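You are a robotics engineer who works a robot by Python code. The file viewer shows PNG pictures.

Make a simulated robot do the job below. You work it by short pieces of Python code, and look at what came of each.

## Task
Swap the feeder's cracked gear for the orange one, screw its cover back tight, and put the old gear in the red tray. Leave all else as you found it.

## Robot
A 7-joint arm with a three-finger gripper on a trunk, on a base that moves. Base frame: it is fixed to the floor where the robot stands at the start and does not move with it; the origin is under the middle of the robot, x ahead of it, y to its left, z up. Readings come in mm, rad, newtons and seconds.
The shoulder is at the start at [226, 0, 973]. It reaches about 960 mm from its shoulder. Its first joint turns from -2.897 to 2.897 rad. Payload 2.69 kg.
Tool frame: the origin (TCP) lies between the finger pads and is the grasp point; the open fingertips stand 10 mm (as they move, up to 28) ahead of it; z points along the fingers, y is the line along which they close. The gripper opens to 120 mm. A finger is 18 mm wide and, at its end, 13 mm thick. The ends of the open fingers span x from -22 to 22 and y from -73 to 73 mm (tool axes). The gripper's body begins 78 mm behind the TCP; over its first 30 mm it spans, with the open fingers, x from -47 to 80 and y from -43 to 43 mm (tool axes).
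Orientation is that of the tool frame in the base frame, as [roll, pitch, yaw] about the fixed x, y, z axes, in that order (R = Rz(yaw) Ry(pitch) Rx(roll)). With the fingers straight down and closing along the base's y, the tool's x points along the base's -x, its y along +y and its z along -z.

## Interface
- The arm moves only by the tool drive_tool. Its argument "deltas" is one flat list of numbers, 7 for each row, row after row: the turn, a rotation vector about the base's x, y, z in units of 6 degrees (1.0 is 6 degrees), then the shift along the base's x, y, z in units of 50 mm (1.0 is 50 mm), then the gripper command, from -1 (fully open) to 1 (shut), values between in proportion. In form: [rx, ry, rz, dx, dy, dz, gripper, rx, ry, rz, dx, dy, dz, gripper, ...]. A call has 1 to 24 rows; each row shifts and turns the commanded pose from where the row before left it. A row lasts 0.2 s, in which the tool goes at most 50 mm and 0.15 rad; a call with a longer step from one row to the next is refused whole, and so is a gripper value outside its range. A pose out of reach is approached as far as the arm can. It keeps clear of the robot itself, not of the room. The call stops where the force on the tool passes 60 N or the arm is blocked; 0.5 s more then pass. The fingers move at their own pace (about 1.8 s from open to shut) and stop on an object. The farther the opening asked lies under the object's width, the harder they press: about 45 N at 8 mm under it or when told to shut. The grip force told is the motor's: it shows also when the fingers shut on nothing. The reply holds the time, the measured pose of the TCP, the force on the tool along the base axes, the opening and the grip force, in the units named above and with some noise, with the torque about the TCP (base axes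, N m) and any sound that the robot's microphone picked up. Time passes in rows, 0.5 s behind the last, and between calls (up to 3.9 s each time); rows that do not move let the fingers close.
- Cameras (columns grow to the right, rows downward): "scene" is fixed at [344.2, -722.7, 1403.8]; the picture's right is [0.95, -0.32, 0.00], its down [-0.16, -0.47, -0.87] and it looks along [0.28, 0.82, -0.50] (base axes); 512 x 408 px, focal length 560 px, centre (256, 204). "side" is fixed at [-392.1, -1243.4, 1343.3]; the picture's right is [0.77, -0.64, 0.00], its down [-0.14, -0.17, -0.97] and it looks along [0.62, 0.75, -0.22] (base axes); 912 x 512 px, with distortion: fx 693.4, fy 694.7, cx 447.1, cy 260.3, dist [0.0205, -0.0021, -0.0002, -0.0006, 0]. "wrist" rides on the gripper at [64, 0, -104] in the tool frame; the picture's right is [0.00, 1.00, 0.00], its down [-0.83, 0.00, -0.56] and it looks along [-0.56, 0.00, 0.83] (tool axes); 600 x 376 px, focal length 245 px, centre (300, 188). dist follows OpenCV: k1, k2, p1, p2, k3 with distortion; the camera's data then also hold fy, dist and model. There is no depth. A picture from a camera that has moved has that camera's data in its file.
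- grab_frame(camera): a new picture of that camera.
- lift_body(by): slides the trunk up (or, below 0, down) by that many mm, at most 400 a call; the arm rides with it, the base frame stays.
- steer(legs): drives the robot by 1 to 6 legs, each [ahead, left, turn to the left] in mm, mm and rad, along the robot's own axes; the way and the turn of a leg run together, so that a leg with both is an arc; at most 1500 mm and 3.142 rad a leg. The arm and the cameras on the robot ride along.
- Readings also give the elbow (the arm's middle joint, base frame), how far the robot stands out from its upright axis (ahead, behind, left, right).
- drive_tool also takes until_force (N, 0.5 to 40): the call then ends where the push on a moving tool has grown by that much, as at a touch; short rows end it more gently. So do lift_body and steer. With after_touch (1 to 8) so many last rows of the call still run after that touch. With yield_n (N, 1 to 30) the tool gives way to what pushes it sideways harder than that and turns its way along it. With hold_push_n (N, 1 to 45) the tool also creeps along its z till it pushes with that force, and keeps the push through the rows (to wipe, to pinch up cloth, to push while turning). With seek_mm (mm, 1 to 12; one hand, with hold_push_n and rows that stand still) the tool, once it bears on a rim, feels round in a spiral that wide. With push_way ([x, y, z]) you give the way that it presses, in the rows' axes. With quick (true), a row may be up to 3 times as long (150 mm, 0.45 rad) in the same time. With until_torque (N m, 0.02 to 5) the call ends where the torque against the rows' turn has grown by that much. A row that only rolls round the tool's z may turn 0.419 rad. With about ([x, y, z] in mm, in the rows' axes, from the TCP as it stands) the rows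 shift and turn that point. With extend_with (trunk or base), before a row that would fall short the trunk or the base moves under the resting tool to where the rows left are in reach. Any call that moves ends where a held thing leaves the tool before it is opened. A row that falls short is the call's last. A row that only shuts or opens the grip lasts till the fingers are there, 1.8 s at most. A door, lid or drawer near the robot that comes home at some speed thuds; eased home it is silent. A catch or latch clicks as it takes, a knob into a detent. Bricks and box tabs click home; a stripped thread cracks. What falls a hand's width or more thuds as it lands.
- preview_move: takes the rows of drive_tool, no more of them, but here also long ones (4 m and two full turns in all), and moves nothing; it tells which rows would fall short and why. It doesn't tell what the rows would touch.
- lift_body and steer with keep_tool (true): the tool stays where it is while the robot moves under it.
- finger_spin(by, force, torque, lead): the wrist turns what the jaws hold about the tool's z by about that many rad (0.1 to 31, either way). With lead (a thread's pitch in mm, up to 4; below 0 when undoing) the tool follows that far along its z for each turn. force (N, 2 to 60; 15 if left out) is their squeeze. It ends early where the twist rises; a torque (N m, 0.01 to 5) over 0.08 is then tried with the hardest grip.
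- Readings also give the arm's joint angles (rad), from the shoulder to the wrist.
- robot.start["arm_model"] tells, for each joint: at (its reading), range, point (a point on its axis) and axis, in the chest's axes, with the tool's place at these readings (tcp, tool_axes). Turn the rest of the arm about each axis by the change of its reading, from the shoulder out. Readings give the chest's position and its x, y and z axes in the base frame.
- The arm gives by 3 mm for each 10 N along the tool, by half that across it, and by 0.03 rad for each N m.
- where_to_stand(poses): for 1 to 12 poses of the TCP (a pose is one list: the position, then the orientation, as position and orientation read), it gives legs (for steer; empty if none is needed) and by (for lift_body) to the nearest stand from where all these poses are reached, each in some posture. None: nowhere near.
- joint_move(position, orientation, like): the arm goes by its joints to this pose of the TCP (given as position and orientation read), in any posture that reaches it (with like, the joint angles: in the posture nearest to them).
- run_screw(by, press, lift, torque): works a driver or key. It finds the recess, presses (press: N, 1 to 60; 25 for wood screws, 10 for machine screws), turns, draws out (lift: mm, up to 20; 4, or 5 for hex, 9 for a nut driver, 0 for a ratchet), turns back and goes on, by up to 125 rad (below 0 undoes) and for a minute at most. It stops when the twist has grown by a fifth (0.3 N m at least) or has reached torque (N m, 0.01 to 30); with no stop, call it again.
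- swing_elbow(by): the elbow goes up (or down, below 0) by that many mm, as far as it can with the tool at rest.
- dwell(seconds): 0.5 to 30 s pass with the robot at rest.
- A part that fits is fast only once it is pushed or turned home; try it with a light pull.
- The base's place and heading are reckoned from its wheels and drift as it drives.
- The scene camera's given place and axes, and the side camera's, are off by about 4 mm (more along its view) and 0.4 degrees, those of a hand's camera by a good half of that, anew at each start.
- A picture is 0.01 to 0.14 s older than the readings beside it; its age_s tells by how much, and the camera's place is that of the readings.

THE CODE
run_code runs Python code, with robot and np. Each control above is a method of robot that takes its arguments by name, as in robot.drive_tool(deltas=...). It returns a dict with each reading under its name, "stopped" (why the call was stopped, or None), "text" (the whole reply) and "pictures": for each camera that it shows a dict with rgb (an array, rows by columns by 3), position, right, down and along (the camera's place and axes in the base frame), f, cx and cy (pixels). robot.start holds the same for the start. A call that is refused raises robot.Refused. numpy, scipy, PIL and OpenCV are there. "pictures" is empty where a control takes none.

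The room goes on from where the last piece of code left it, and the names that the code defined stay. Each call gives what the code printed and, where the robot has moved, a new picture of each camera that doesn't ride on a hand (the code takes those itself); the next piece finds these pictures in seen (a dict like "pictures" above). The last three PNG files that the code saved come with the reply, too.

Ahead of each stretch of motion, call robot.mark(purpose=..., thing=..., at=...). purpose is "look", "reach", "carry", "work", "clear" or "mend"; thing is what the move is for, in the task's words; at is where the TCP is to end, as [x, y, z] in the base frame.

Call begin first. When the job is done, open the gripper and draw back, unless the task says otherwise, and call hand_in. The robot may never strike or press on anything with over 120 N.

Request:
begin()

```text
The code runs in /workdir/runs/start0.
t: 0.0
position: [477.5, -110.3, 1025.7]
orientation: [-3.14, 0.001, -3.14]
contact_force: [0.0, -0.7, 0.0]
wrist_torque: [-0.02, -0.01, -0.03]
finger_gap: 120.1
grasp_force: 0.1
joint angles: [-0.752, 1.861, 0.798, 2.169, 0.841, 1.972, 1.45]
elbow: [489.6, 212.6, 1098.5]
trunk travel left (down, up): [-550.0, 63.0]
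robot x, y, heading: [0.1, -2.6, -0.006]
stands out: [564.0, 306.0, 306.0, 306.0]
chest position: [126.0, -0.6, 972.4]
chest axes: [[1.0, 0.0, 0.0], [0.0, 1.0, 0.0], [0.0, 0.0, 1.0]]
at 0 s; pictures: scene, side
```

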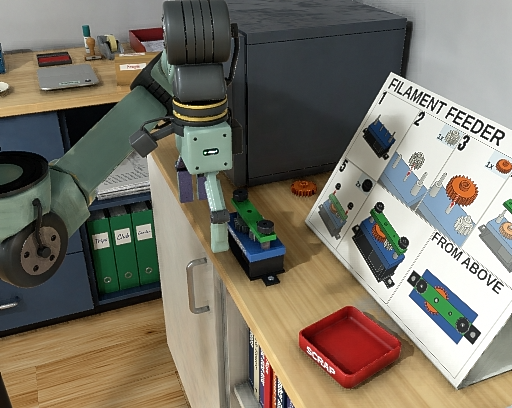

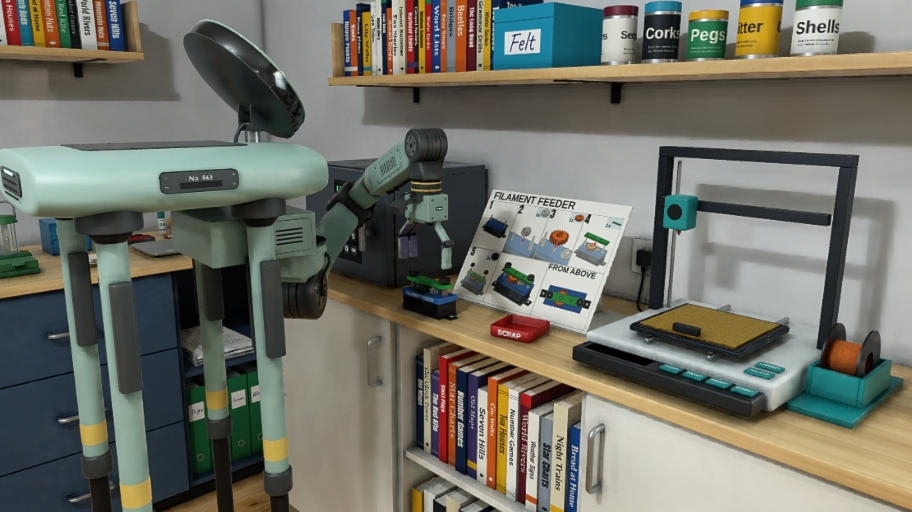

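```python
import numpy as np, cv2
from PIL import Image
print(robot.start.keys())
print(robot.start['arm_model'])
def save(a,name,box=None,s=1):
    im=Image.fromarray(a)
    if box: im=im.crop(box)
    if s!=1: im=im.resize((int(im.width*s),int(im.height*s)),Image.LANCZOS)
    im.save(name)
fr={}
for c in ['scene','side','wrist']:
    r=robot.grab_frame(camera=c)
    fr[c]=r['pictures'][c]
    print(c,{k:v for k,v in fr[c].items() if k!='rgb'})
save(fr['scene']['rgb'],'a.png',(190,60,512,408),3.5)
save(fr['side']['rgb'],'b.png',(380,170,660,360),4.5)
save(fr['wrist']['rgb'],'c.png',None,2)
```

```text
dict_keys(['stopped', 'text', 't', 'position', 'orientation', 'contact_force', 'wrist_torque', 'finger_gap', 'grasp_force', 'joint angles', 'elbow', 'trunk travel left (down, up)', 'robot x, y, heading', 'stands out', 'chest position', 'chest axes', 'pictures', 'arm_model'])
{'at': [-0.75189, 1.85982, 0.79831, 2.17014, 0.84212, 1.97292, 1.44985], 'range': [[-2.86234, 2.86234], [-1.15192, 2.16421], [-2.56563, 2.56563], [0.03491, 2.56563], [-2.86234, 2.86234], [-2.00713, 2.00713], [-3.00197, 3.00197]], 'point': [[100.0, 0.0, 100.0], [100.0, 0.0, 0.0], [175.6, 70.7, 30.8], [364.2, 212.4, 126.2], [378.6, 113.1, 193.0], [351.4, -110.5, 288.8], [351.4, -110.5, 218.8]], 'axis': [[0.0, 0.0, -1.0], [0.683, -0.7304, 0.0], [0.7001, 0.6546, 0.2851], [0.6258, -0.3703, -0.6865], [-0.1111, -0.9135, 0.3915], [0.9927, -0.1207, 0.0], [0.0, -0.0001, -1.0]], 'slides': [False, False, False, False, False, False, False], 'tcp': [351.4, -110.5, 53.4], 'tool_axes': [[-1.0, 0.0001, 0.0], [0.0001, 1.0, -0.0001], [0.0, -0.0001, -1.0]]}
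scene {'position': array([ 344.2, -722.7, 1403.8]), 'right': array([ 0.9466, -0.3225,  0.    ]), 'down': array([-0.1609, -0.4722, -0.8667]), 'along': array([ 0.2795,  0.8204, -0.4989]), 'f': 560.5, 'cx': 256.0, 'cy': 204.0, 'age_s': 0.05}
side {'position': array([ -392.1, -1243.4,  1343.3]), 'right': array([ 0.772 , -0.6357,  0.    ]), 'down': array([-0.1419, -0.1723, -0.9748]), 'along': array([ 0.6196,  0.7525, -0.2232]), 'f': 693.4, 'cx': 447.1, 'cy': 260.3, 'fy': 694.7, 'dist': array([ 0.0205, -0.0021, -0.0002, -0.0006,  0.    ]), 'model': 'radial', 'age_s': 0.024}
wrist {'position': array([ 413.8, -109.4, 1130.9]), 'right': array([-0.003,  1.   ,  0.001]), 'down': array([0.8313, 0.0019, 0.556 ]), 'along': array([ 0.556 ,  0.0025, -0.8313]), 'f': 245.3, 'cx': 300.0, 'cy': 188.0, 'age_s': 0.048}
at 0 s; pictures: a.png, b.png, c.png
```

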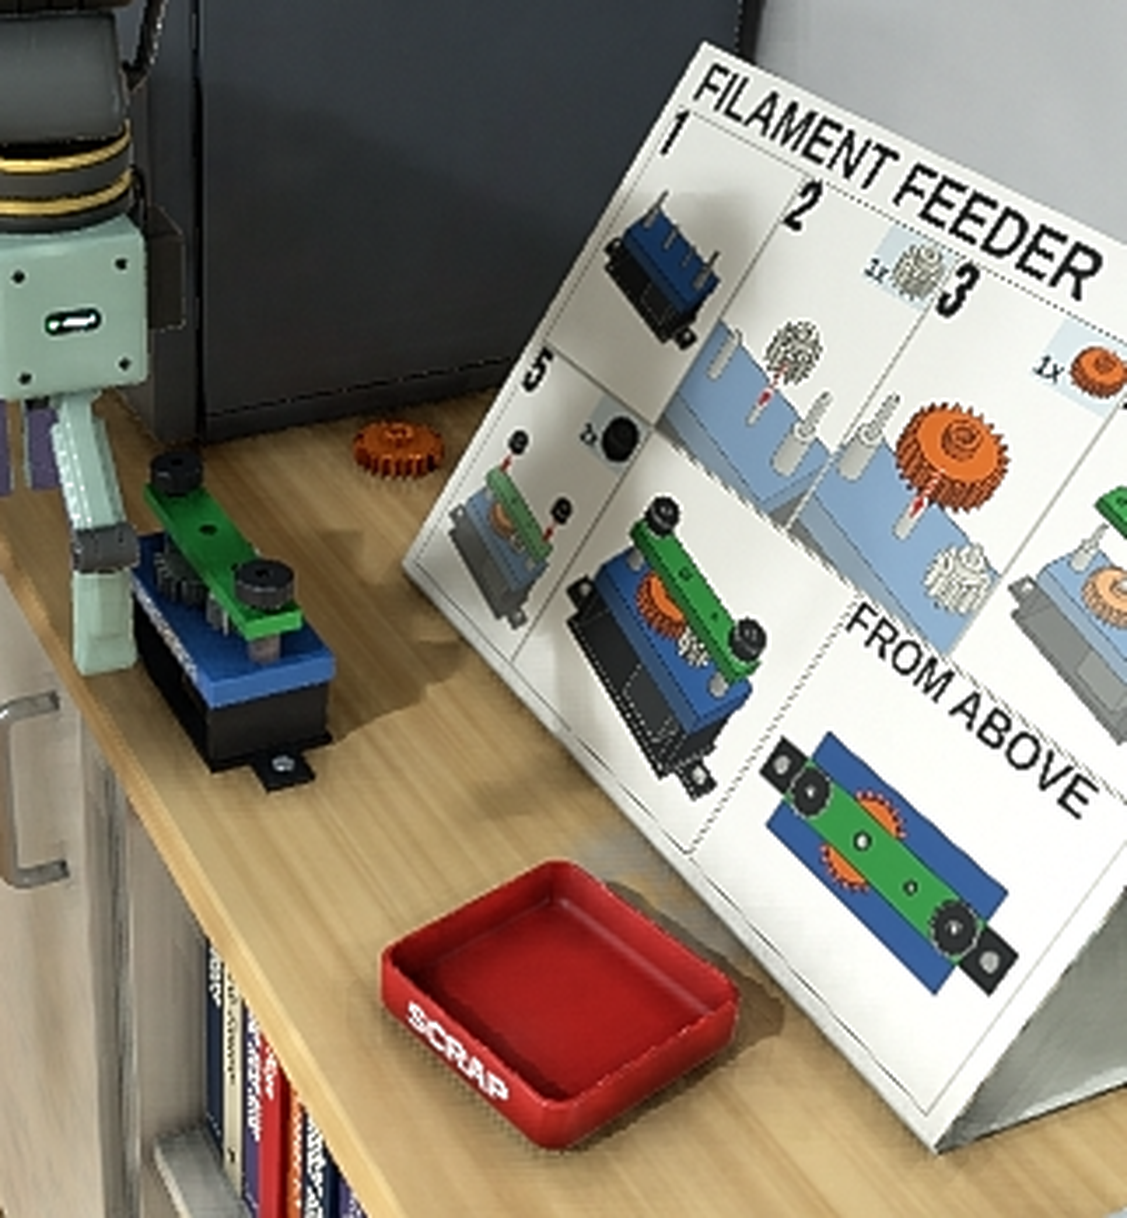

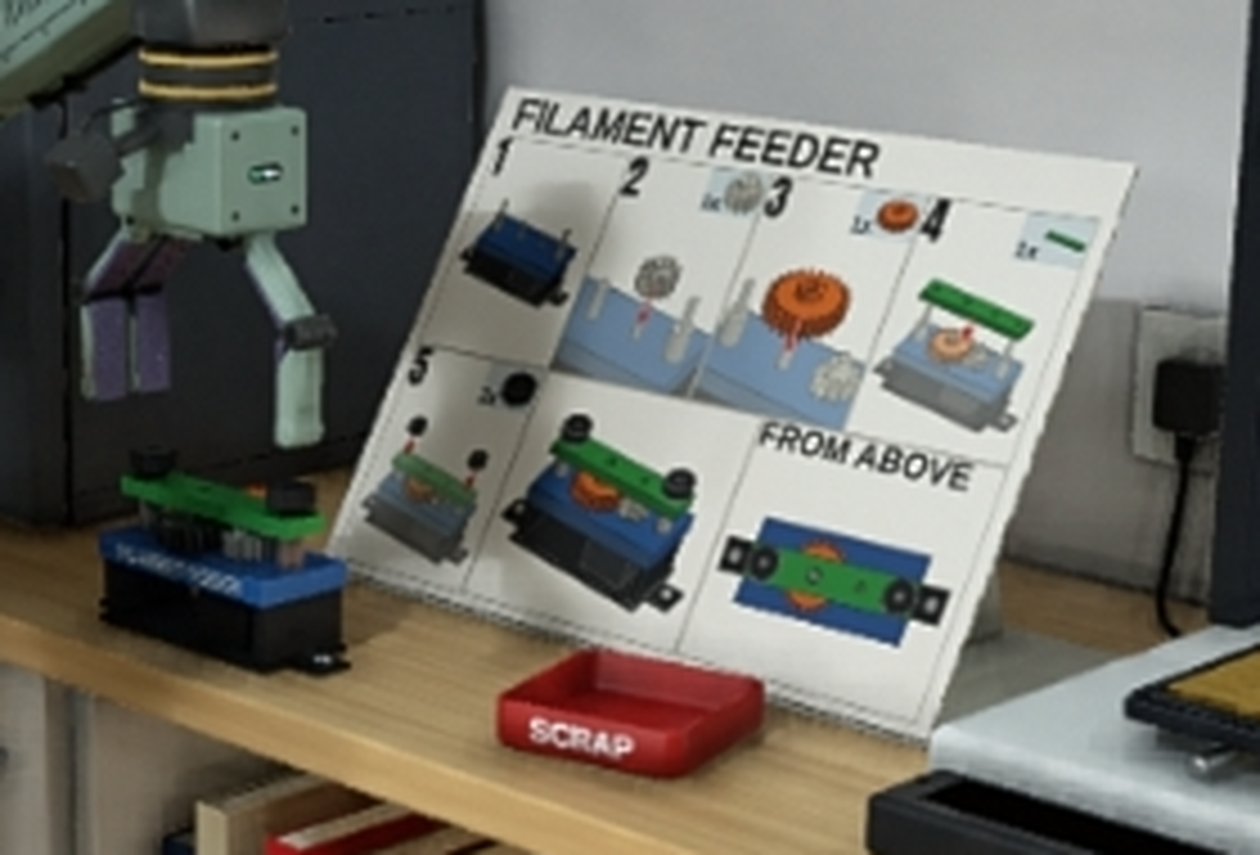

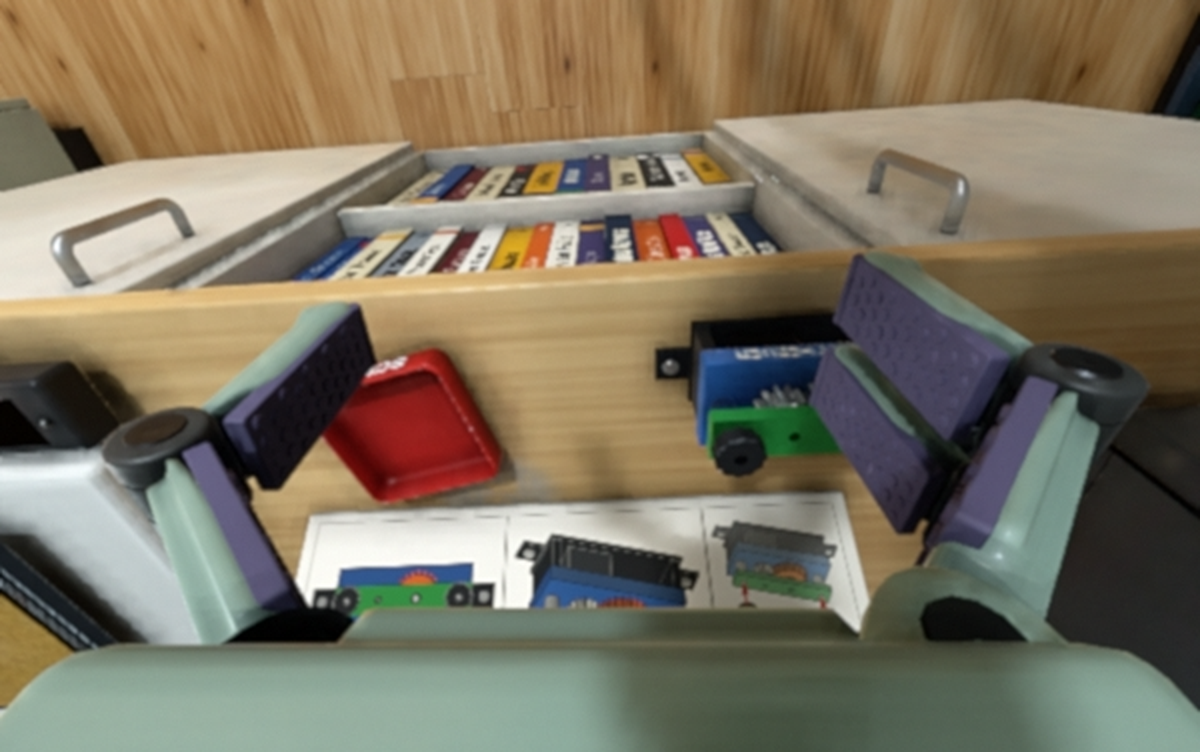

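```python
def grab(c,n=6):
    ims=[];
    for i in range(n):
        r=robot.grab_frame(camera=c); p=r['pictures'][c]; ims.append(p['rgb'].astype(float))
    p=dict(p); p['rgb']=np.clip(np.mean(ims,0),0,255).astype(np.uint8); return p
def zoom(p,name,box,s,step=10,gam=1.0):
    a=p['rgb']
    if gam!=1: a=(255*(a/255.)**gam).astype(np.uint8)
    x0,y0,x1,y1=box
    im=cv2.resize(a[y0:y1,x0:x1],None,fx=s,fy=s,interpolation=cv2.INTER_CUBIC)
    if step:
        for x in range((x0//step+1)*step,x1,step):
            X=int((x-x0+0.5)*s); cv2.line(im,(X,0),(X,10),(255,255,0),1); cv2.putText(im,str(x),(X-12,24),0,0.4,(255,255,0),1)
        for y in range((y0//step+1)*step,y1,step):
            Y=int((y-y0+0.5)*s); cv2.line(im,(0,Y),(10,Y),(255,255,0),1); cv2.putText(im,str(y),(12,Y+4),0,0.4,(255,255,0),1)
    Image.fromarray(im).save(name)
S0=grab('scene');D0=grab('side');W0=grab('wrist')
zoom(S0,'a.png',(215,170,325,295),9,gam=0.75)
zoom(D0,'b.png',(395,260,475,330),13,gam=0.75)
zoom(W0,'c.png',(315,145,435,250),9,gam=0.75)
```

```text
at 0 s; pictures: a.png, b.png, c.png
```

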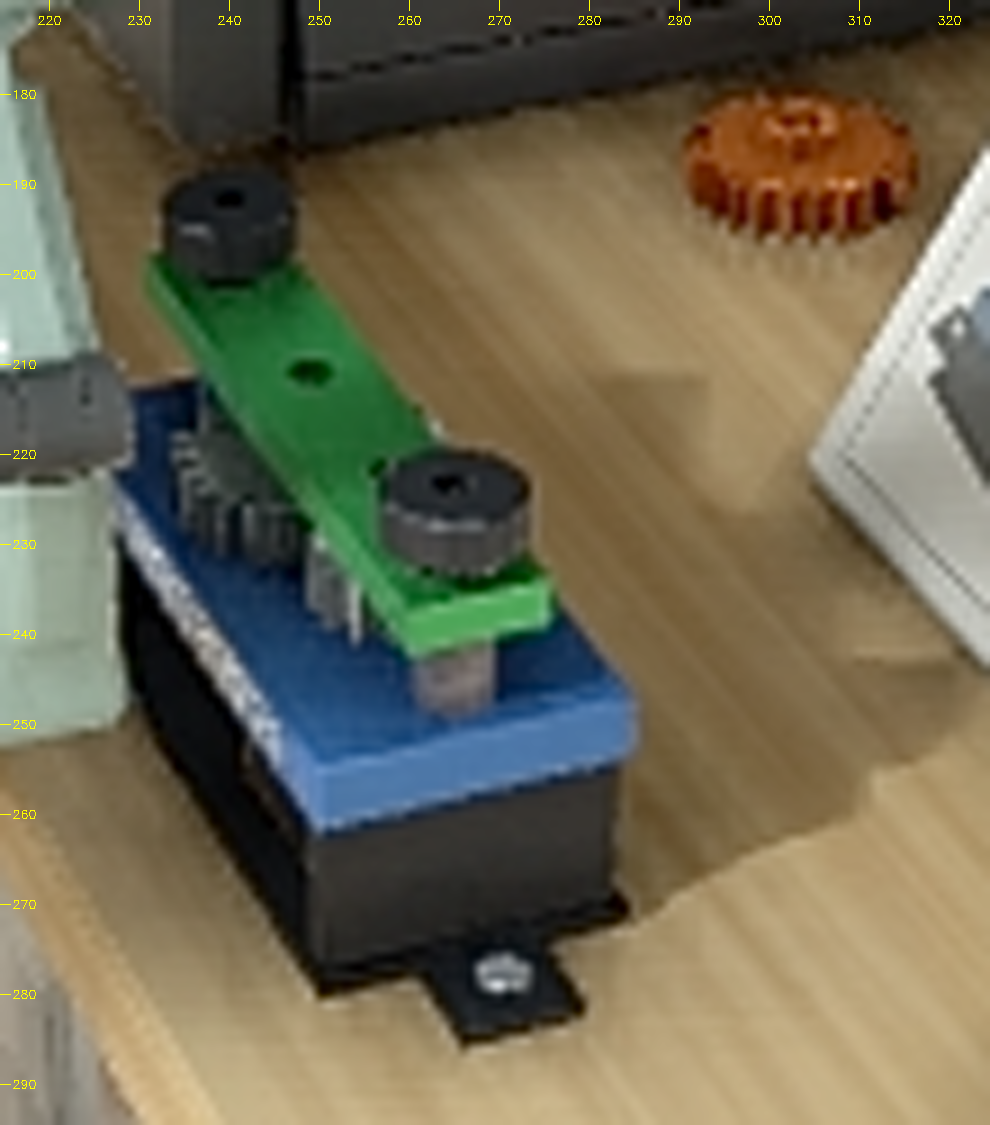

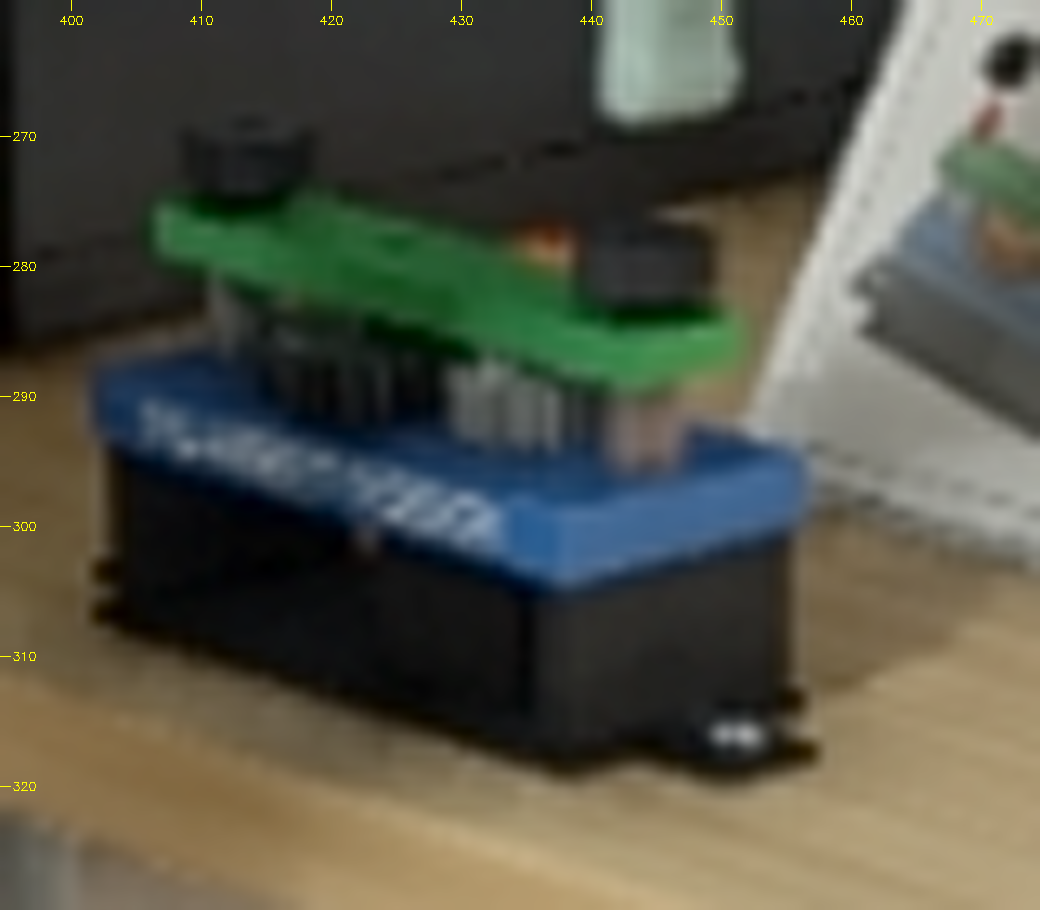

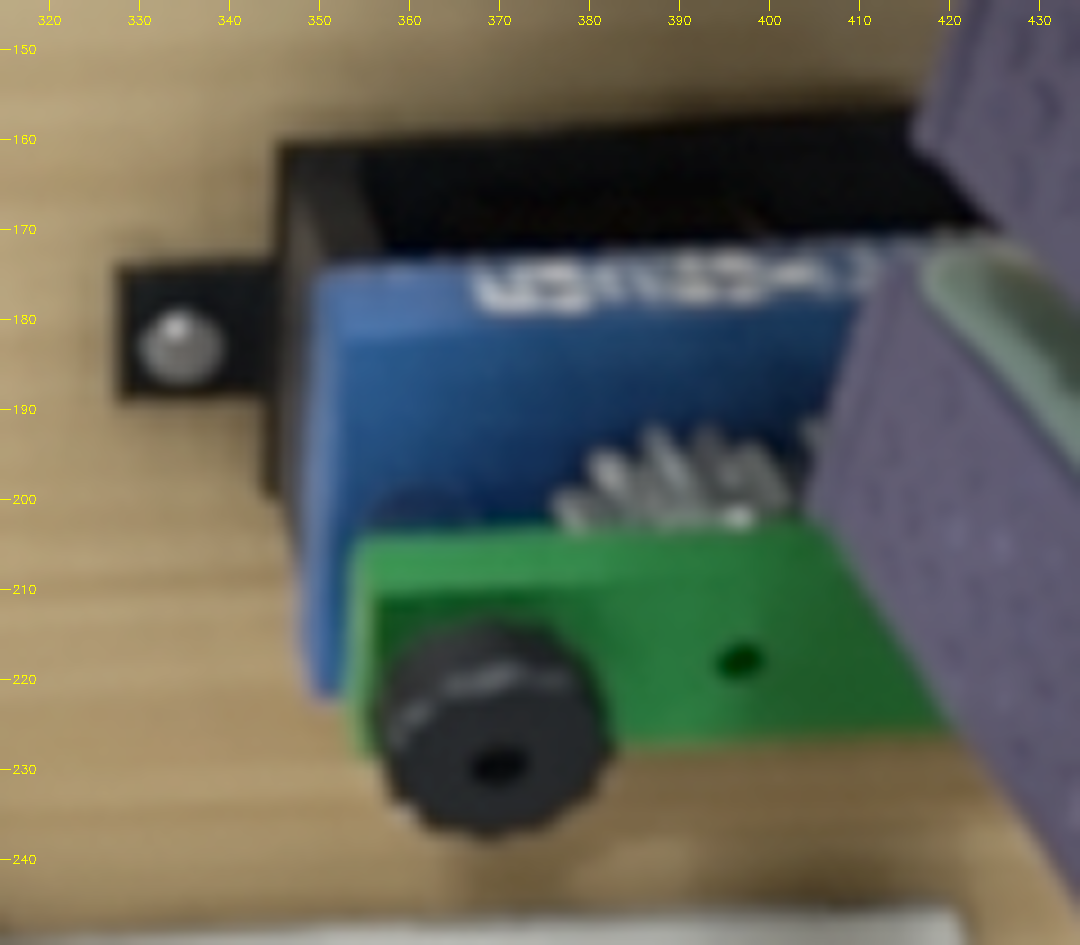

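```python
def ray(p,uv):
    x=(uv[0]-p['cx'])/p['f']; y=(uv[1]-p['cy'])/p.get('fy',p['f'])
    if 'dist' in p:
        K=np.array([[p['f'],0,p['cx']],[0,p['fy'],p['cy']],[0,0,1]])
        x,y=cv2.undistortPoints(np.array([[uv]],float),K,p['dist'])[0,0]
    d=p['along']+x*p['right']+y*p['down']; return np.array(p['position'],float),d/np.linalg.norm(d)
def proj(p,X):
    d=np.array(X,float)-p['position']; z=d@p['along']; x=d@p['right']/z; y=d@p['down']/z
    if 'dist' in p:
        k1,k2,p1,p2,k3=p['dist']; r2=x*x+y*y; k=1+k1*r2+k2*r2*r2
        x,y=x*k+2*p1*x*y+p2*(r2+2*x*x), y*k+p1*(r2+2*y*y)+2*p2*x*y
    return np.array([p['cx']+p['f']*x,p['cy']+p.get('fy',p['f'])*y])
def tri(*obs):
    A=np.zeros((3,3));b=np.zeros(3)
    for p,uv in obs:
        o,d=ray(p,uv); M=np.eye(3)-np.outer(d,d); A+=M;b+=M@o
    X=np.linalg.solve(A,b)
    return X.round(1),[ (proj(p,X)-uv).round(1).tolist() for p,uv in obs]
def onz(p,uv,z):
    o,d=ray(p,uv); return (o+d*(z-o[2])/d[2]).round(1)
print('nutR top',tri((S0,(264.6,223.3)),(W0,(370,229.6))))
print('nutR top',tri((S0,(264.6,223.3)),(W0,(370,229.6)),(D0,(444,277.5))))
print('nutL top',tri((S0,(240,191.6)),(D0,(413.5,269.5))))
print('screw',tri((S0,(270.5,277.3)),(W0,(334.8,183.3))),tri((S0,(270.5,277.3)),(W0,(334.8,183.3)),(D0,(451.2,316))))
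print('blue corner near top',tri((S0,(250,254.5)),(W0,(352,182.5))),tri((S0,(250,254.5)),(W0,(352,182.5)),(D0,(437.5,298.5))))
print('blue corner far top',tri((S0,(285,246)),(W0,(349,222))))
print('green corner near top',tri((S0,(259.8,237.3)),(W0,(356,211))))
print('tab corner',tri((S0,(266,285.5)),(W0,(327.5,174))))
print('hole2',tri((S0,(256.5,221.5)),(W0,(396.7,218))))
```

```text
nutR top (array([590.5, -36.3, 947.5]), [[-0.9, 1.4], [0.7, 2.4]])
nutR top (array([591.4, -36.1, 946.5]), [[-0.4, 1.8], [0.6, 2.4], [-0.4, -0.2]])
nutL top (array([589.3,  78.9, 944.7]), [[0.4, 0.6], [-0.4, -0.4]])
screw (array([590.3, -62.5, 862.6]), [[-1.8, 1.7], [0.4, 2.9]]) (array([591.6, -62. , 860.3]), [[-1.1, 2.5], [0.5, 2.7], [-0.5, -0.5]])
blue corner near top (array([560.8, -51.3, 905.8]), [[-1.5, 1.5], [0.4, 2.9]]) (array([561.2, -50.8, 904.8]), [[-1.3, 1.8], [0.6, 2.7], [-0.1, -0.2]])
blue corner far top (array([620. , -47.1, 904.8]), [[-1.5, 2.0], [0.8, 3.1]])
green corner near top (array([577.9, -49.7, 933. ]), [[-1.1, 1.3], [0.5, 2.4]])
tab corner (array([579.3, -72.4, 856.8]), [[-1.7, 1.5], [0.3, 2.7]])
hole2 (array([588.1,  -4.5, 932.5]), [[-1.0, 1.4], [0.8, 2.5]])
at 0 s; pictures: none, as the robot has not moved
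```

```python
zt=856
for n,uv in dict(boxcorner=(234,186),boxc2=(247,186.5),boxfar=(325,173),posterL=(304.5,221),posterR=(457,389),gearbase=(303.5,191),
   tableedge1=(215,255),tableedge2=(232,295)).items(): print(n,onz(S0,uv,zt))
print('gear top',onz(S0,(303.5,185.5),zt+10))
for uv in [(299,335),(349,306),(401,343),(348,379)]: print('tray',onz(S0,uv,zt+22))
print('poster top L',tri((S0,(391,72)),(D0,(493,189.5))))
print('tray corners',tri((S0,(349,305.5)),(W0,(251,233))),tri((S0,(299,335)),(W0,(220,174.5))))
zoom(S0,'a.png',(310,70,512,350),4.5,20)
zoom(S0,'b.png',(280,165,330,210),18,5,gam=0.8)
zoom(W0,'c.png',(130,235,450,320),4,20)
```

```text
boxcorner [632.  263.7 856. ]
boxc2 [656.9 252.9 856. ]
boxfar [836.1 257.4 856. ]
posterL [716.1  89.  856. ]
posterR [ 739.1 -339.6  856. ]
gearbase [760.  197.2 856. ]
tableedge1 [529.7  36.8 856. ]
tableedge2 [526.5 -73.9 856. ]
gear top [761.6 202.  866. ]
tray [ 580. -209.  878.]
tray [ 670.3 -177.4  878. ]
tray [ 701.1 -266.1  878. ]
tray [ 607. -299.  878.]
poster top L (array([ 874.6,  104.9, 1115.9]), [[0.8, 1.2], [-0.6, -0.7]])
tray corners (array([ 667.3, -178.1,  876.1]), [[-1.8, 2.3], [0.5, 2.9]]) (array([ 575.1, -207.2,  872.1]), [[-4.0, 3.2], [0.7, 5.5]])
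at 0 s; pictures: a.png, b.png, c.png
```

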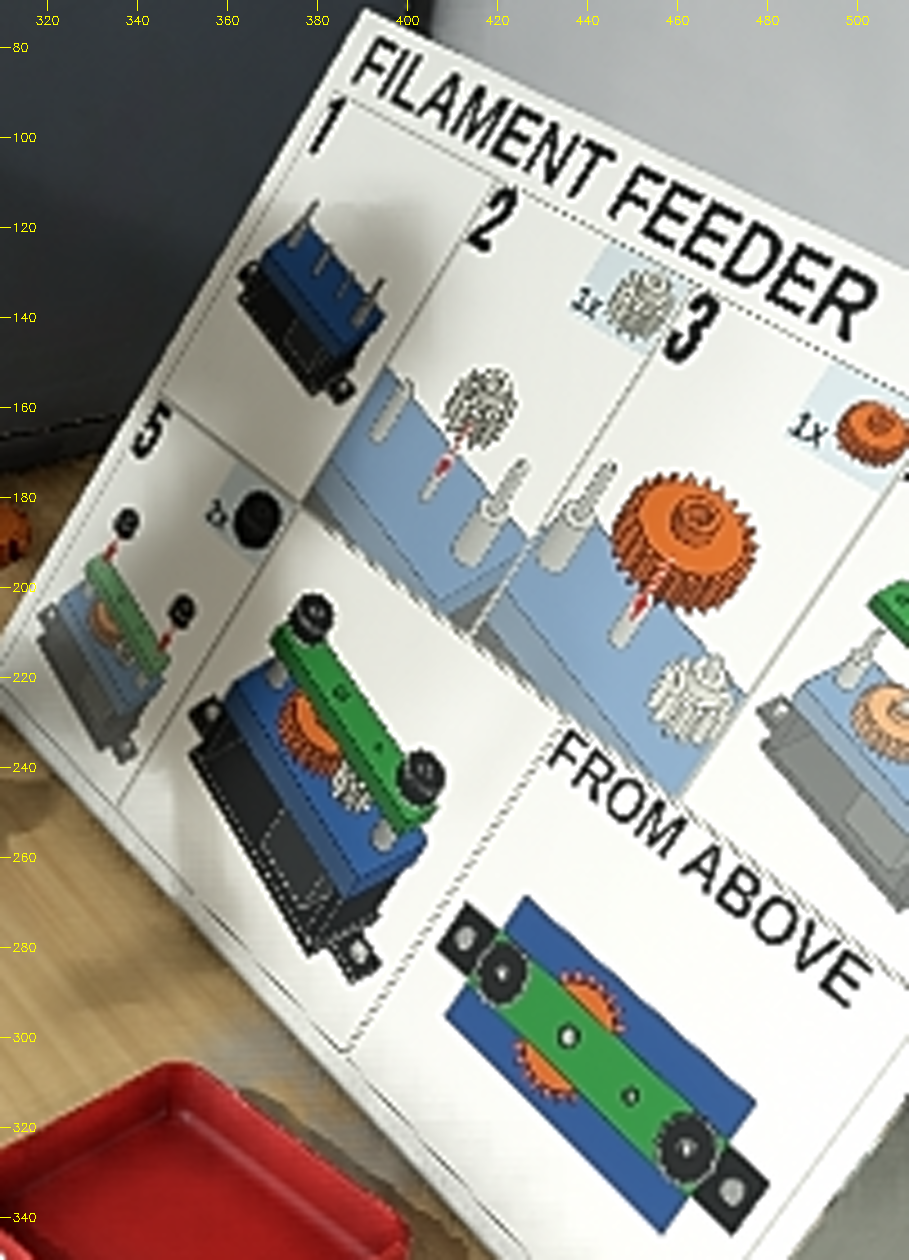

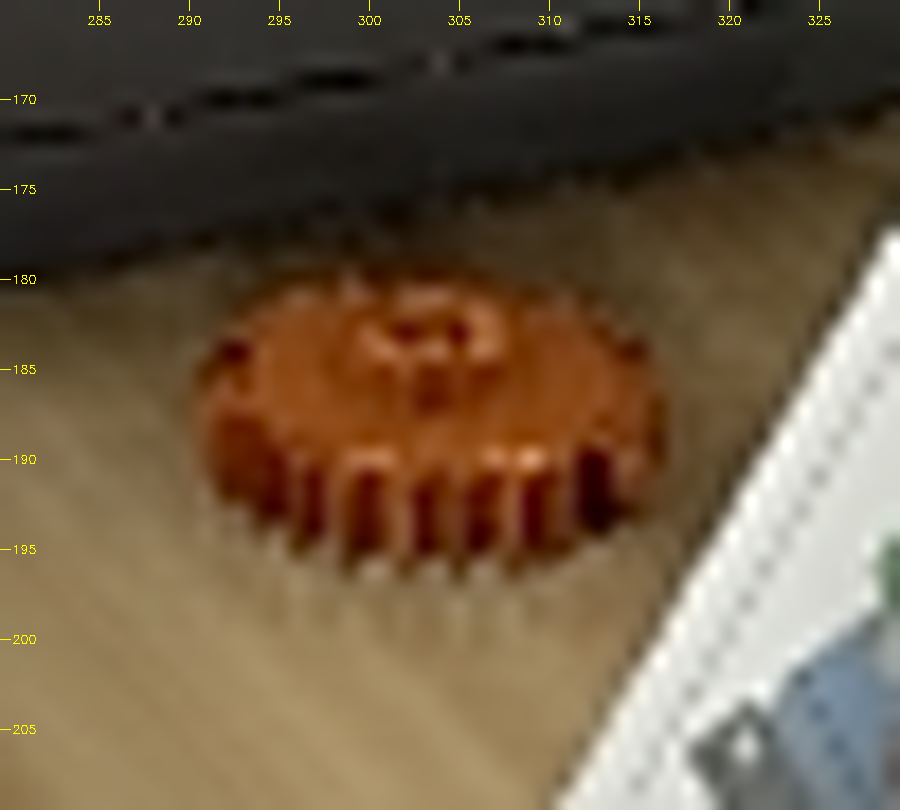

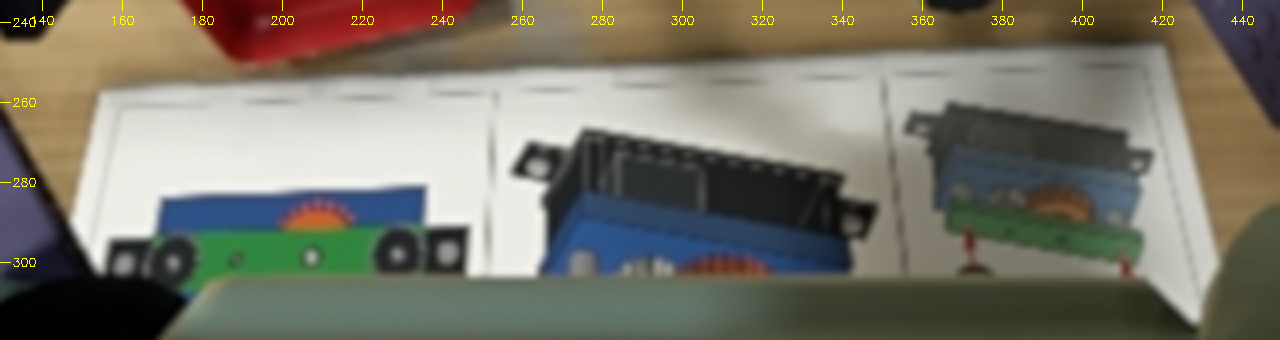

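```python
from scipy.spatial.transform import Rotation as Rot, Slerp
def Rof(o): return Rot.from_euler('xyz',o)
R0=Rot.from_matrix(np.array([[-1,0,0],[0,1,0],[0,0,-1]],float).T)
def Ryaw(deg): return Rot.from_euler('z',deg,degrees=True)*R0
def G(gap): return float(np.clip(1-gap/60.,-1,1))
last=robot.start
def state():
    global last
    rs=[robot.grab_frame(camera='wrist') for i in range(1)]
    return rs[-1]
r=state(); print(r.keys()); print(r['text'])
def path_rows(p0,Ra,pts,Rb,g0,g1,v=28.,w=0.13,rot_span=(0,1),g_span=(0,1),blend=25.,nmin=2):
    # smooth path through way points with rounded corners and eased ends
    P=[np.array(p0,float)]+[np.array(p,float) for p in pts]
    dense=[P[0]]
    for i in range(1,len(P)-1):
        a,b,c=P[i-1],P[i],P[i+1]
        la,lc=np.linalg.norm(b-a),np.linalg.norm(c-b)
        s=b+(a-b)/la*min(blend,la*(0.9 if i==1 else 0.5)); e=b+(c-b)/lc*min(blend,lc*(0.9 if i==len(P)-2 else 0.5))
        for t in np.linspace(0,1,12): dense.append((1-t)**2*s+2*t*(1-t)*b+t*t*e)
    dense.append(P[-1]); dense=np.array(dense)
    L=np.r_[0,np.cumsum(np.linalg.norm(np.diff(dense,axis=0),axis=1))]
    rv=(Rb*Ra.inv()).as_rotvec(); ang=np.linalg.norm(rv)
    for n in range(nmin,200):
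        t=np.linspace(0,1,n+1); u=0.45*t+0.55*(3*t*t-2*t**3)
        Q=np.stack([np.interp(u*L[-1],L,dense[:,k]) for k in range(3)],1) if L[-1]>1e-6 else np.tile(P[-1],(n+1,1))
        f=np.clip((u-rot_span[0])/(rot_span[1]-rot_span[0]),0,1)
        if np.max(np.diff(u))*L[-1]<=v and np.max(np.diff(f))*ang<=w: break
    h=np.clip((u-g_span[0])/(g_span[1]-g_span[0]),0,1)
    rows=[]
    for i in range(n):
        rows.append(list(rv*(f[i+1]-f[i])/np.radians(6))+list((Q[i+1]-Q[i])/50.)+[g0+(g1-g0)*h[i+1]])
    return rows
def flat(rows): return [float(x) for r in rows for x in r]
rows=path_rows(robot.start['position'],Rof(robot.start['orientation']),[(590,-36,1005)],Ryaw(92),-1,G(46),w=0.145)
print(len(rows)); print(robot.preview_move(deltas=flat(rows))['text'])
e=lambda R:[float(x) for x in R.as_euler('xyz')]
print(robot.where_to_stand(poses=[[590,-36,960]+e(Ryaw(92)),[589,79,960]+e(Ryaw(92)),[760,197,885]+e(Ryaw(92)),[640,-238,900]+e(Ryaw(92)),[660,-36,885]+e(Ryaw(92))])['text'])
```

```text
dict_keys(['stopped', 'text', 'taken', 'pictures'])
taken
15
every row is in reach
legs: []
by: 0.0
at 0 s; pictures: scene, side
```

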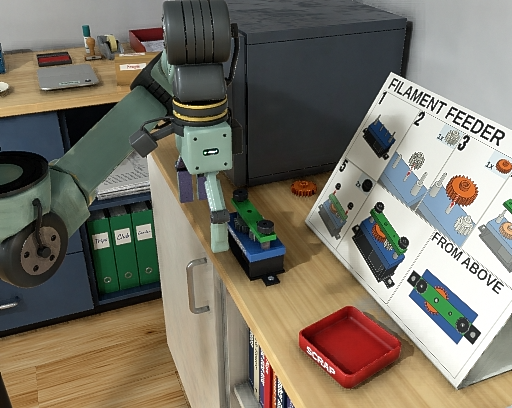

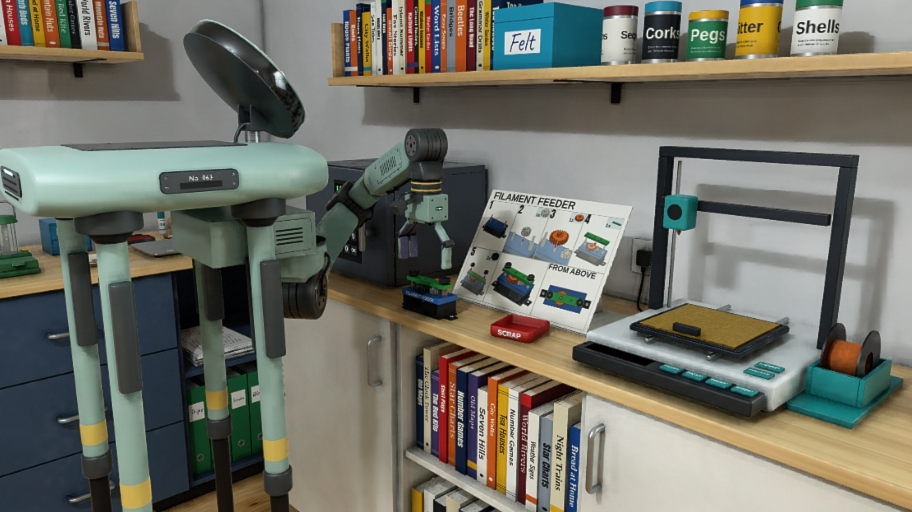

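```python
log=[]
cur=dict(p=np.array(robot.start['position'],float),R=Rof(robot.start['orientation']),g=-1.0)
def show(r):
    for k in ['stopped','t','position','orientation','contact_force','wrist_torque','finger_gap','grasp_force','joint angles','elbow','chest position']:
        print(k,r.get(k),end=' | ')
    print()
def upd(r):
    global last
    last=r; cur['p']=np.array(r['position'],float); cur['R']=Rof(r['orientation']); log.append({k:v for k,v in r.items() if k!='pictures'})
def go(pts,R=None,g=None,kw={},tail=[],quiet=False,**k):
    R=cur['R'] if R is None else R; g=cur['g'] if g is None else g
    rows=path_rows(cur['p'],cur['R'],pts,R,cur['g'],g,**k)+tail
    assert len(rows)<=24,len(rows)
    r=robot.drive_tool(deltas=flat(rows),**kw); upd(r); cur['g']=rows[-1][6]
    if not quiet: print(r['text'])
    return r
robot.mark(purpose='reach',thing='near thumb nut of the cover',at=[590,-36,1005])
r=go([(590,-36,1005)],Ryaw(92),G(46),w=0.145)
W1=grab('wrist'); print({k:v for k,v in W1.items() if k!='rgb'})
zoom(W1,'a.png',(0,0,600,376),2,50)
zoom(W1,'b.png',(230,110,370,280),6,10,gam=0.75)
```

```text
t: 3.5
position: [591.7, -38.5, 1006.4]
orientation: [3.136, -0.002, -1.537]
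contact_force: [0.9, 0.5, 0.2]
wrist_torque: [0.06, 0.04, 0.01]
finger_gap: 46.0
grasp_force: 0.1
joint angles: [-1.07, 2.049, 1.1, 1.977, 0.932, 1.759, 0.45]
elbow: [403.5, 258.6, 1152.8]
joints allow a turn about the tool's z of: [2.618, -3.491]
trunk travel left (down, up): [-550.0, 63.0]
robot x, y, heading: [0.1, -2.6, -0.006]
stands out: [641.0, 306.0, 328.0, 306.0]
chest position: [126.0, -0.6, 972.7]
chest axes: [[1.0, 0.0, 0.0], [0.0, 1.0, 0.0], [0.0, 0.0, 1.0]]
{'position': array([ 593.7, -100.9, 1110.4]), 'right': array([-0.9993, -0.0387,  0.0053]), 'down': array([-0.0293,  0.8321,  0.5539]), 'along': array([-0.0259,  0.5533, -0.8326]), 'f': 245.3, 'cx': 300.0, 'cy': 188.0, 'age_s': 0.044}
at 4 s; pictures: scene, side, a.png, b.png
```

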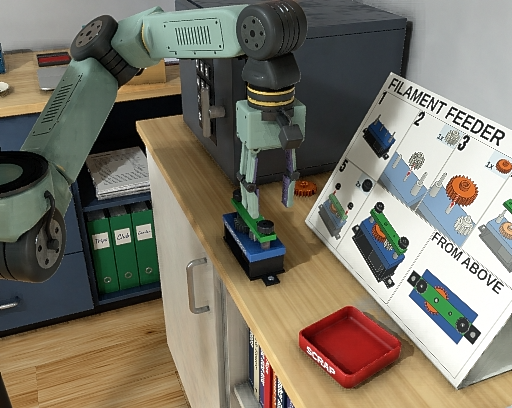

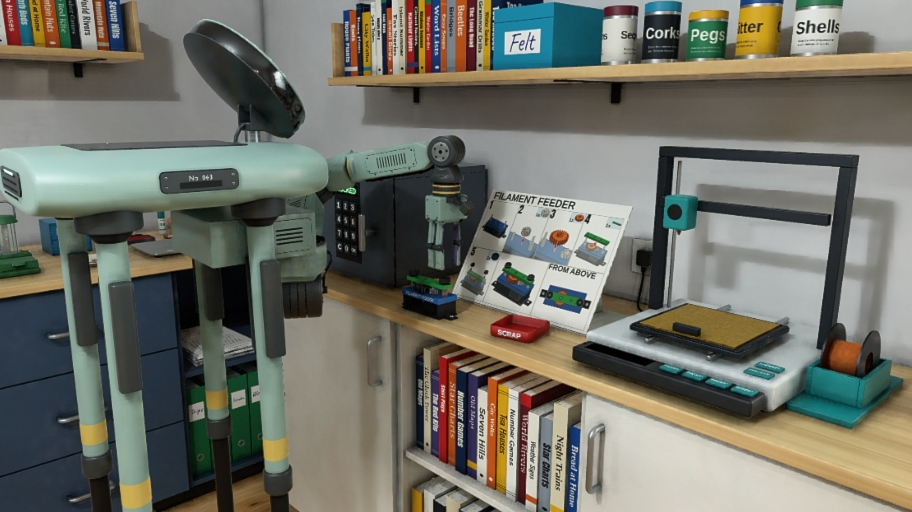

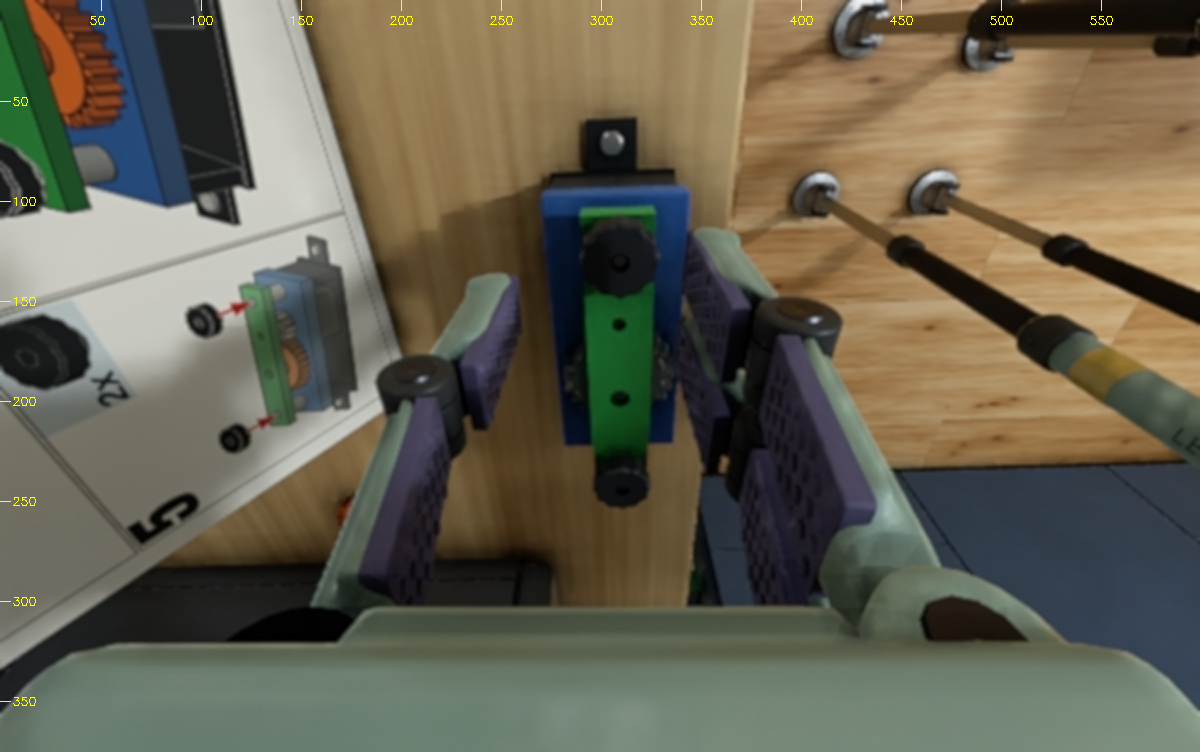

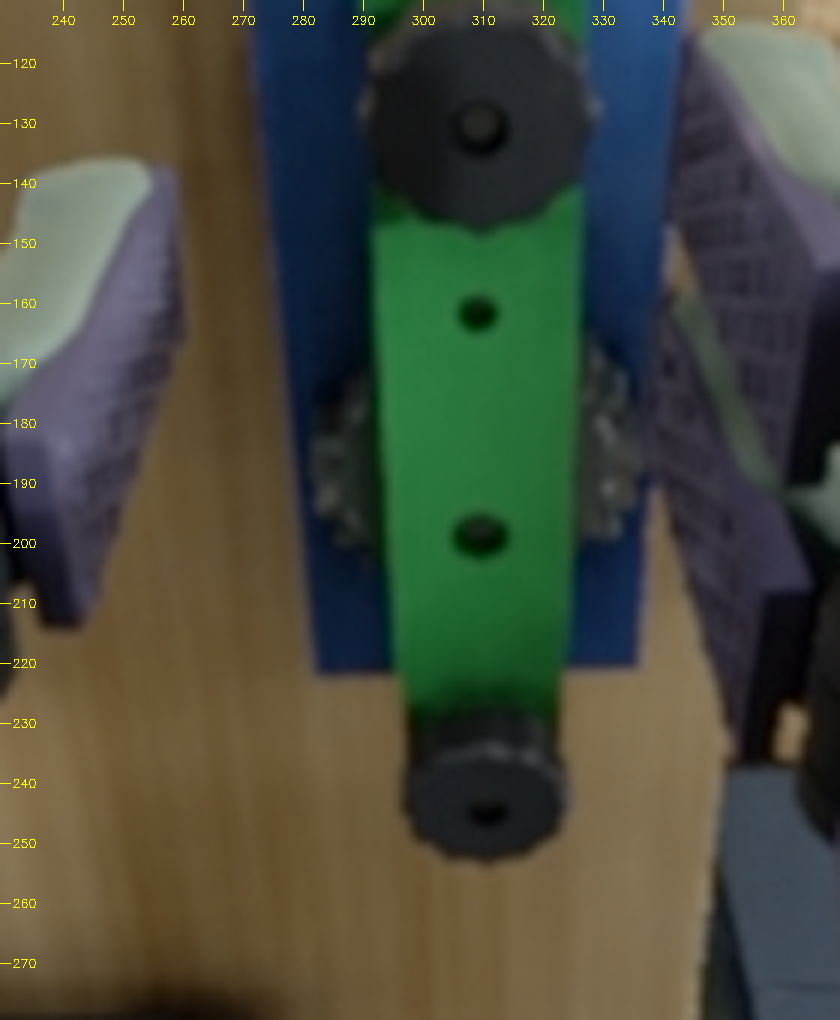

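```python
CT=np.array([64,0,-104.])
def grab(c,n=8,verbose=False):
    ims=[];ps=[]
    for i in range(n):
        p=robot.grab_frame(camera=c)['pictures'][c]; ims.append(p['rgb'].astype(float)); ps.append(p)
    p=dict(p); p['rgb']=np.clip(np.mean(ims,0),0,255).astype(np.uint8)
    for k in ['position','right','down','along']:
        A=np.array([q[k] for q in ps]); p[k]=A.mean(0)
        if verbose: print(k,A.mean(0).round(4),A.std(0).round(4))
    return p
W1=grab('wrist',10,True)
Rc0=np.stack([W0['right'],W0['down'],W0['along']],1)
print('cam axes in tool',(Rof(robot.start['orientation']).as_matrix().T@Rc0).round(4), Rof(robot.start['orientation']).inv().apply(W0['position']-robot.start['position']))
Rc1=np.stack([W1['right'],W1['down'],W1['along']],1)
print('cam axes in tool',(cur['R'].as_matrix().T@Rc1).round(4), cur['R'].inv().apply(W1['position']-cur['p']))
zoom(W1,'a.png',(260,50,360,170),9,10,gam=0.7)
S1=grab('scene');D1=grab('side')
zoom(S1,'b.png',(215,90,325,290),5.5,10,gam=0.8)
print('nutR top',tri((W1,(309.4,130.8)),(W0,(370,229.6))))
print('hole2',tri((W1,(309.1,161.7)),(W0,(396.7,218))))
print('screw',tri((W1,(305.3,70.5)),(W0,(334.8,183.3))))
print('nutR top',tri((W1,(309.4,130.8)),(S0,(264.6,223.3))))
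print('nutL top',tri((W1,(310.7,244.8)),(S0,(240,191.6))))
```

```text
position [ 593.7 -100.9 1110.4] [0. 0. 0.]
right [-0.9993 -0.0387  0.0053] [0. 0. 0.]
down [-0.0293  0.8321  0.5539] [0. 0. 0.]
along [-0.0259  0.5533 -0.8326] [0. 0. 0.]
cam axes in tool [[ 1.400e-03 -8.319e-01 -5.552e-01]
 [ 1.000e+00 -3.000e-04  2.900e-03]
 [-2.600e-03 -5.552e-01  8.319e-01]] [  63.59325399    0.83380113 -105.26510734]
cam axes in tool [[ 4.9000e-03 -8.3150e-01 -5.5550e-01]
 [ 1.0001e+00  4.3000e-03  2.5000e-03]
 [ 3.0000e-04 -5.5550e-01  8.3150e-01]] [  62.6398218     0.69056319 -103.87269058]
nutR top (array([584.1, -40. , 950.3]), [[-0.0, 1.8], [-1.2, -0.3]])
hole2 (array([581.9,  -8.7, 935.1]), [[-0.0, 1.3], [-1.1, -0.3]])
screw (array([586.1, -64.7, 862.1]), [[0.0, 1.6], [-1.1, -0.0]])
nutR top (array([586.5, -44.9, 956.6]), [[-2.9, -1.9], [-1.5, -0.4]])
nutL top (array([579. ,  52.6, 962.9]), [[-1.3, -2.0], [-0.9, -0.8]])
at 4 s; pictures: a.png, b.png
```

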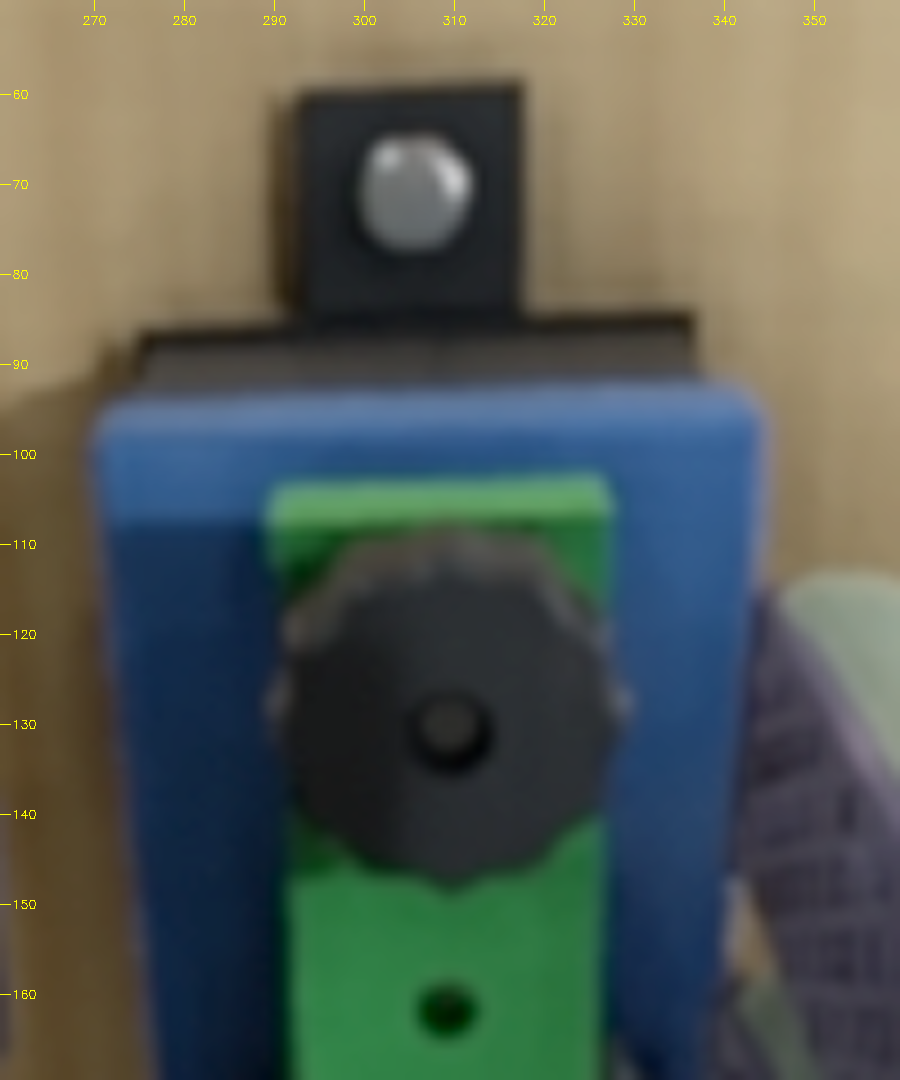

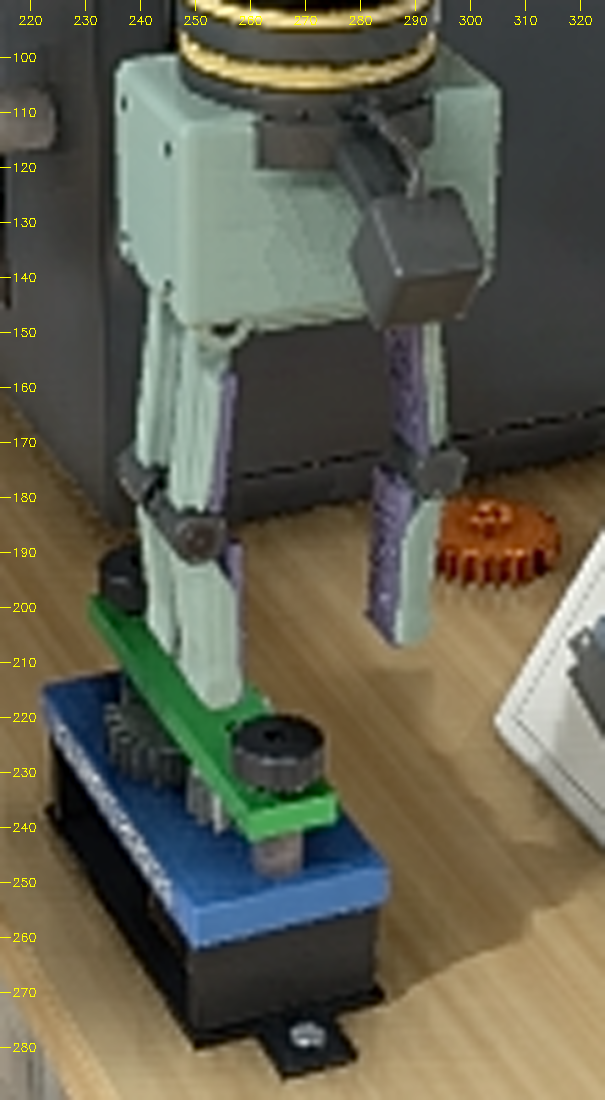

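```python
zoom(W1,'a.png',(215,105,395,245),7,10,gam=0.7)
zoom(W0,'b.png',(100,140,200,255),8,10,gam=0.7)
zoom(W0,'c.png',(395,115,520,275),7,10,gam=0.7)
```

```text
at 4 s; pictures: a.png, b.png, c.png
```

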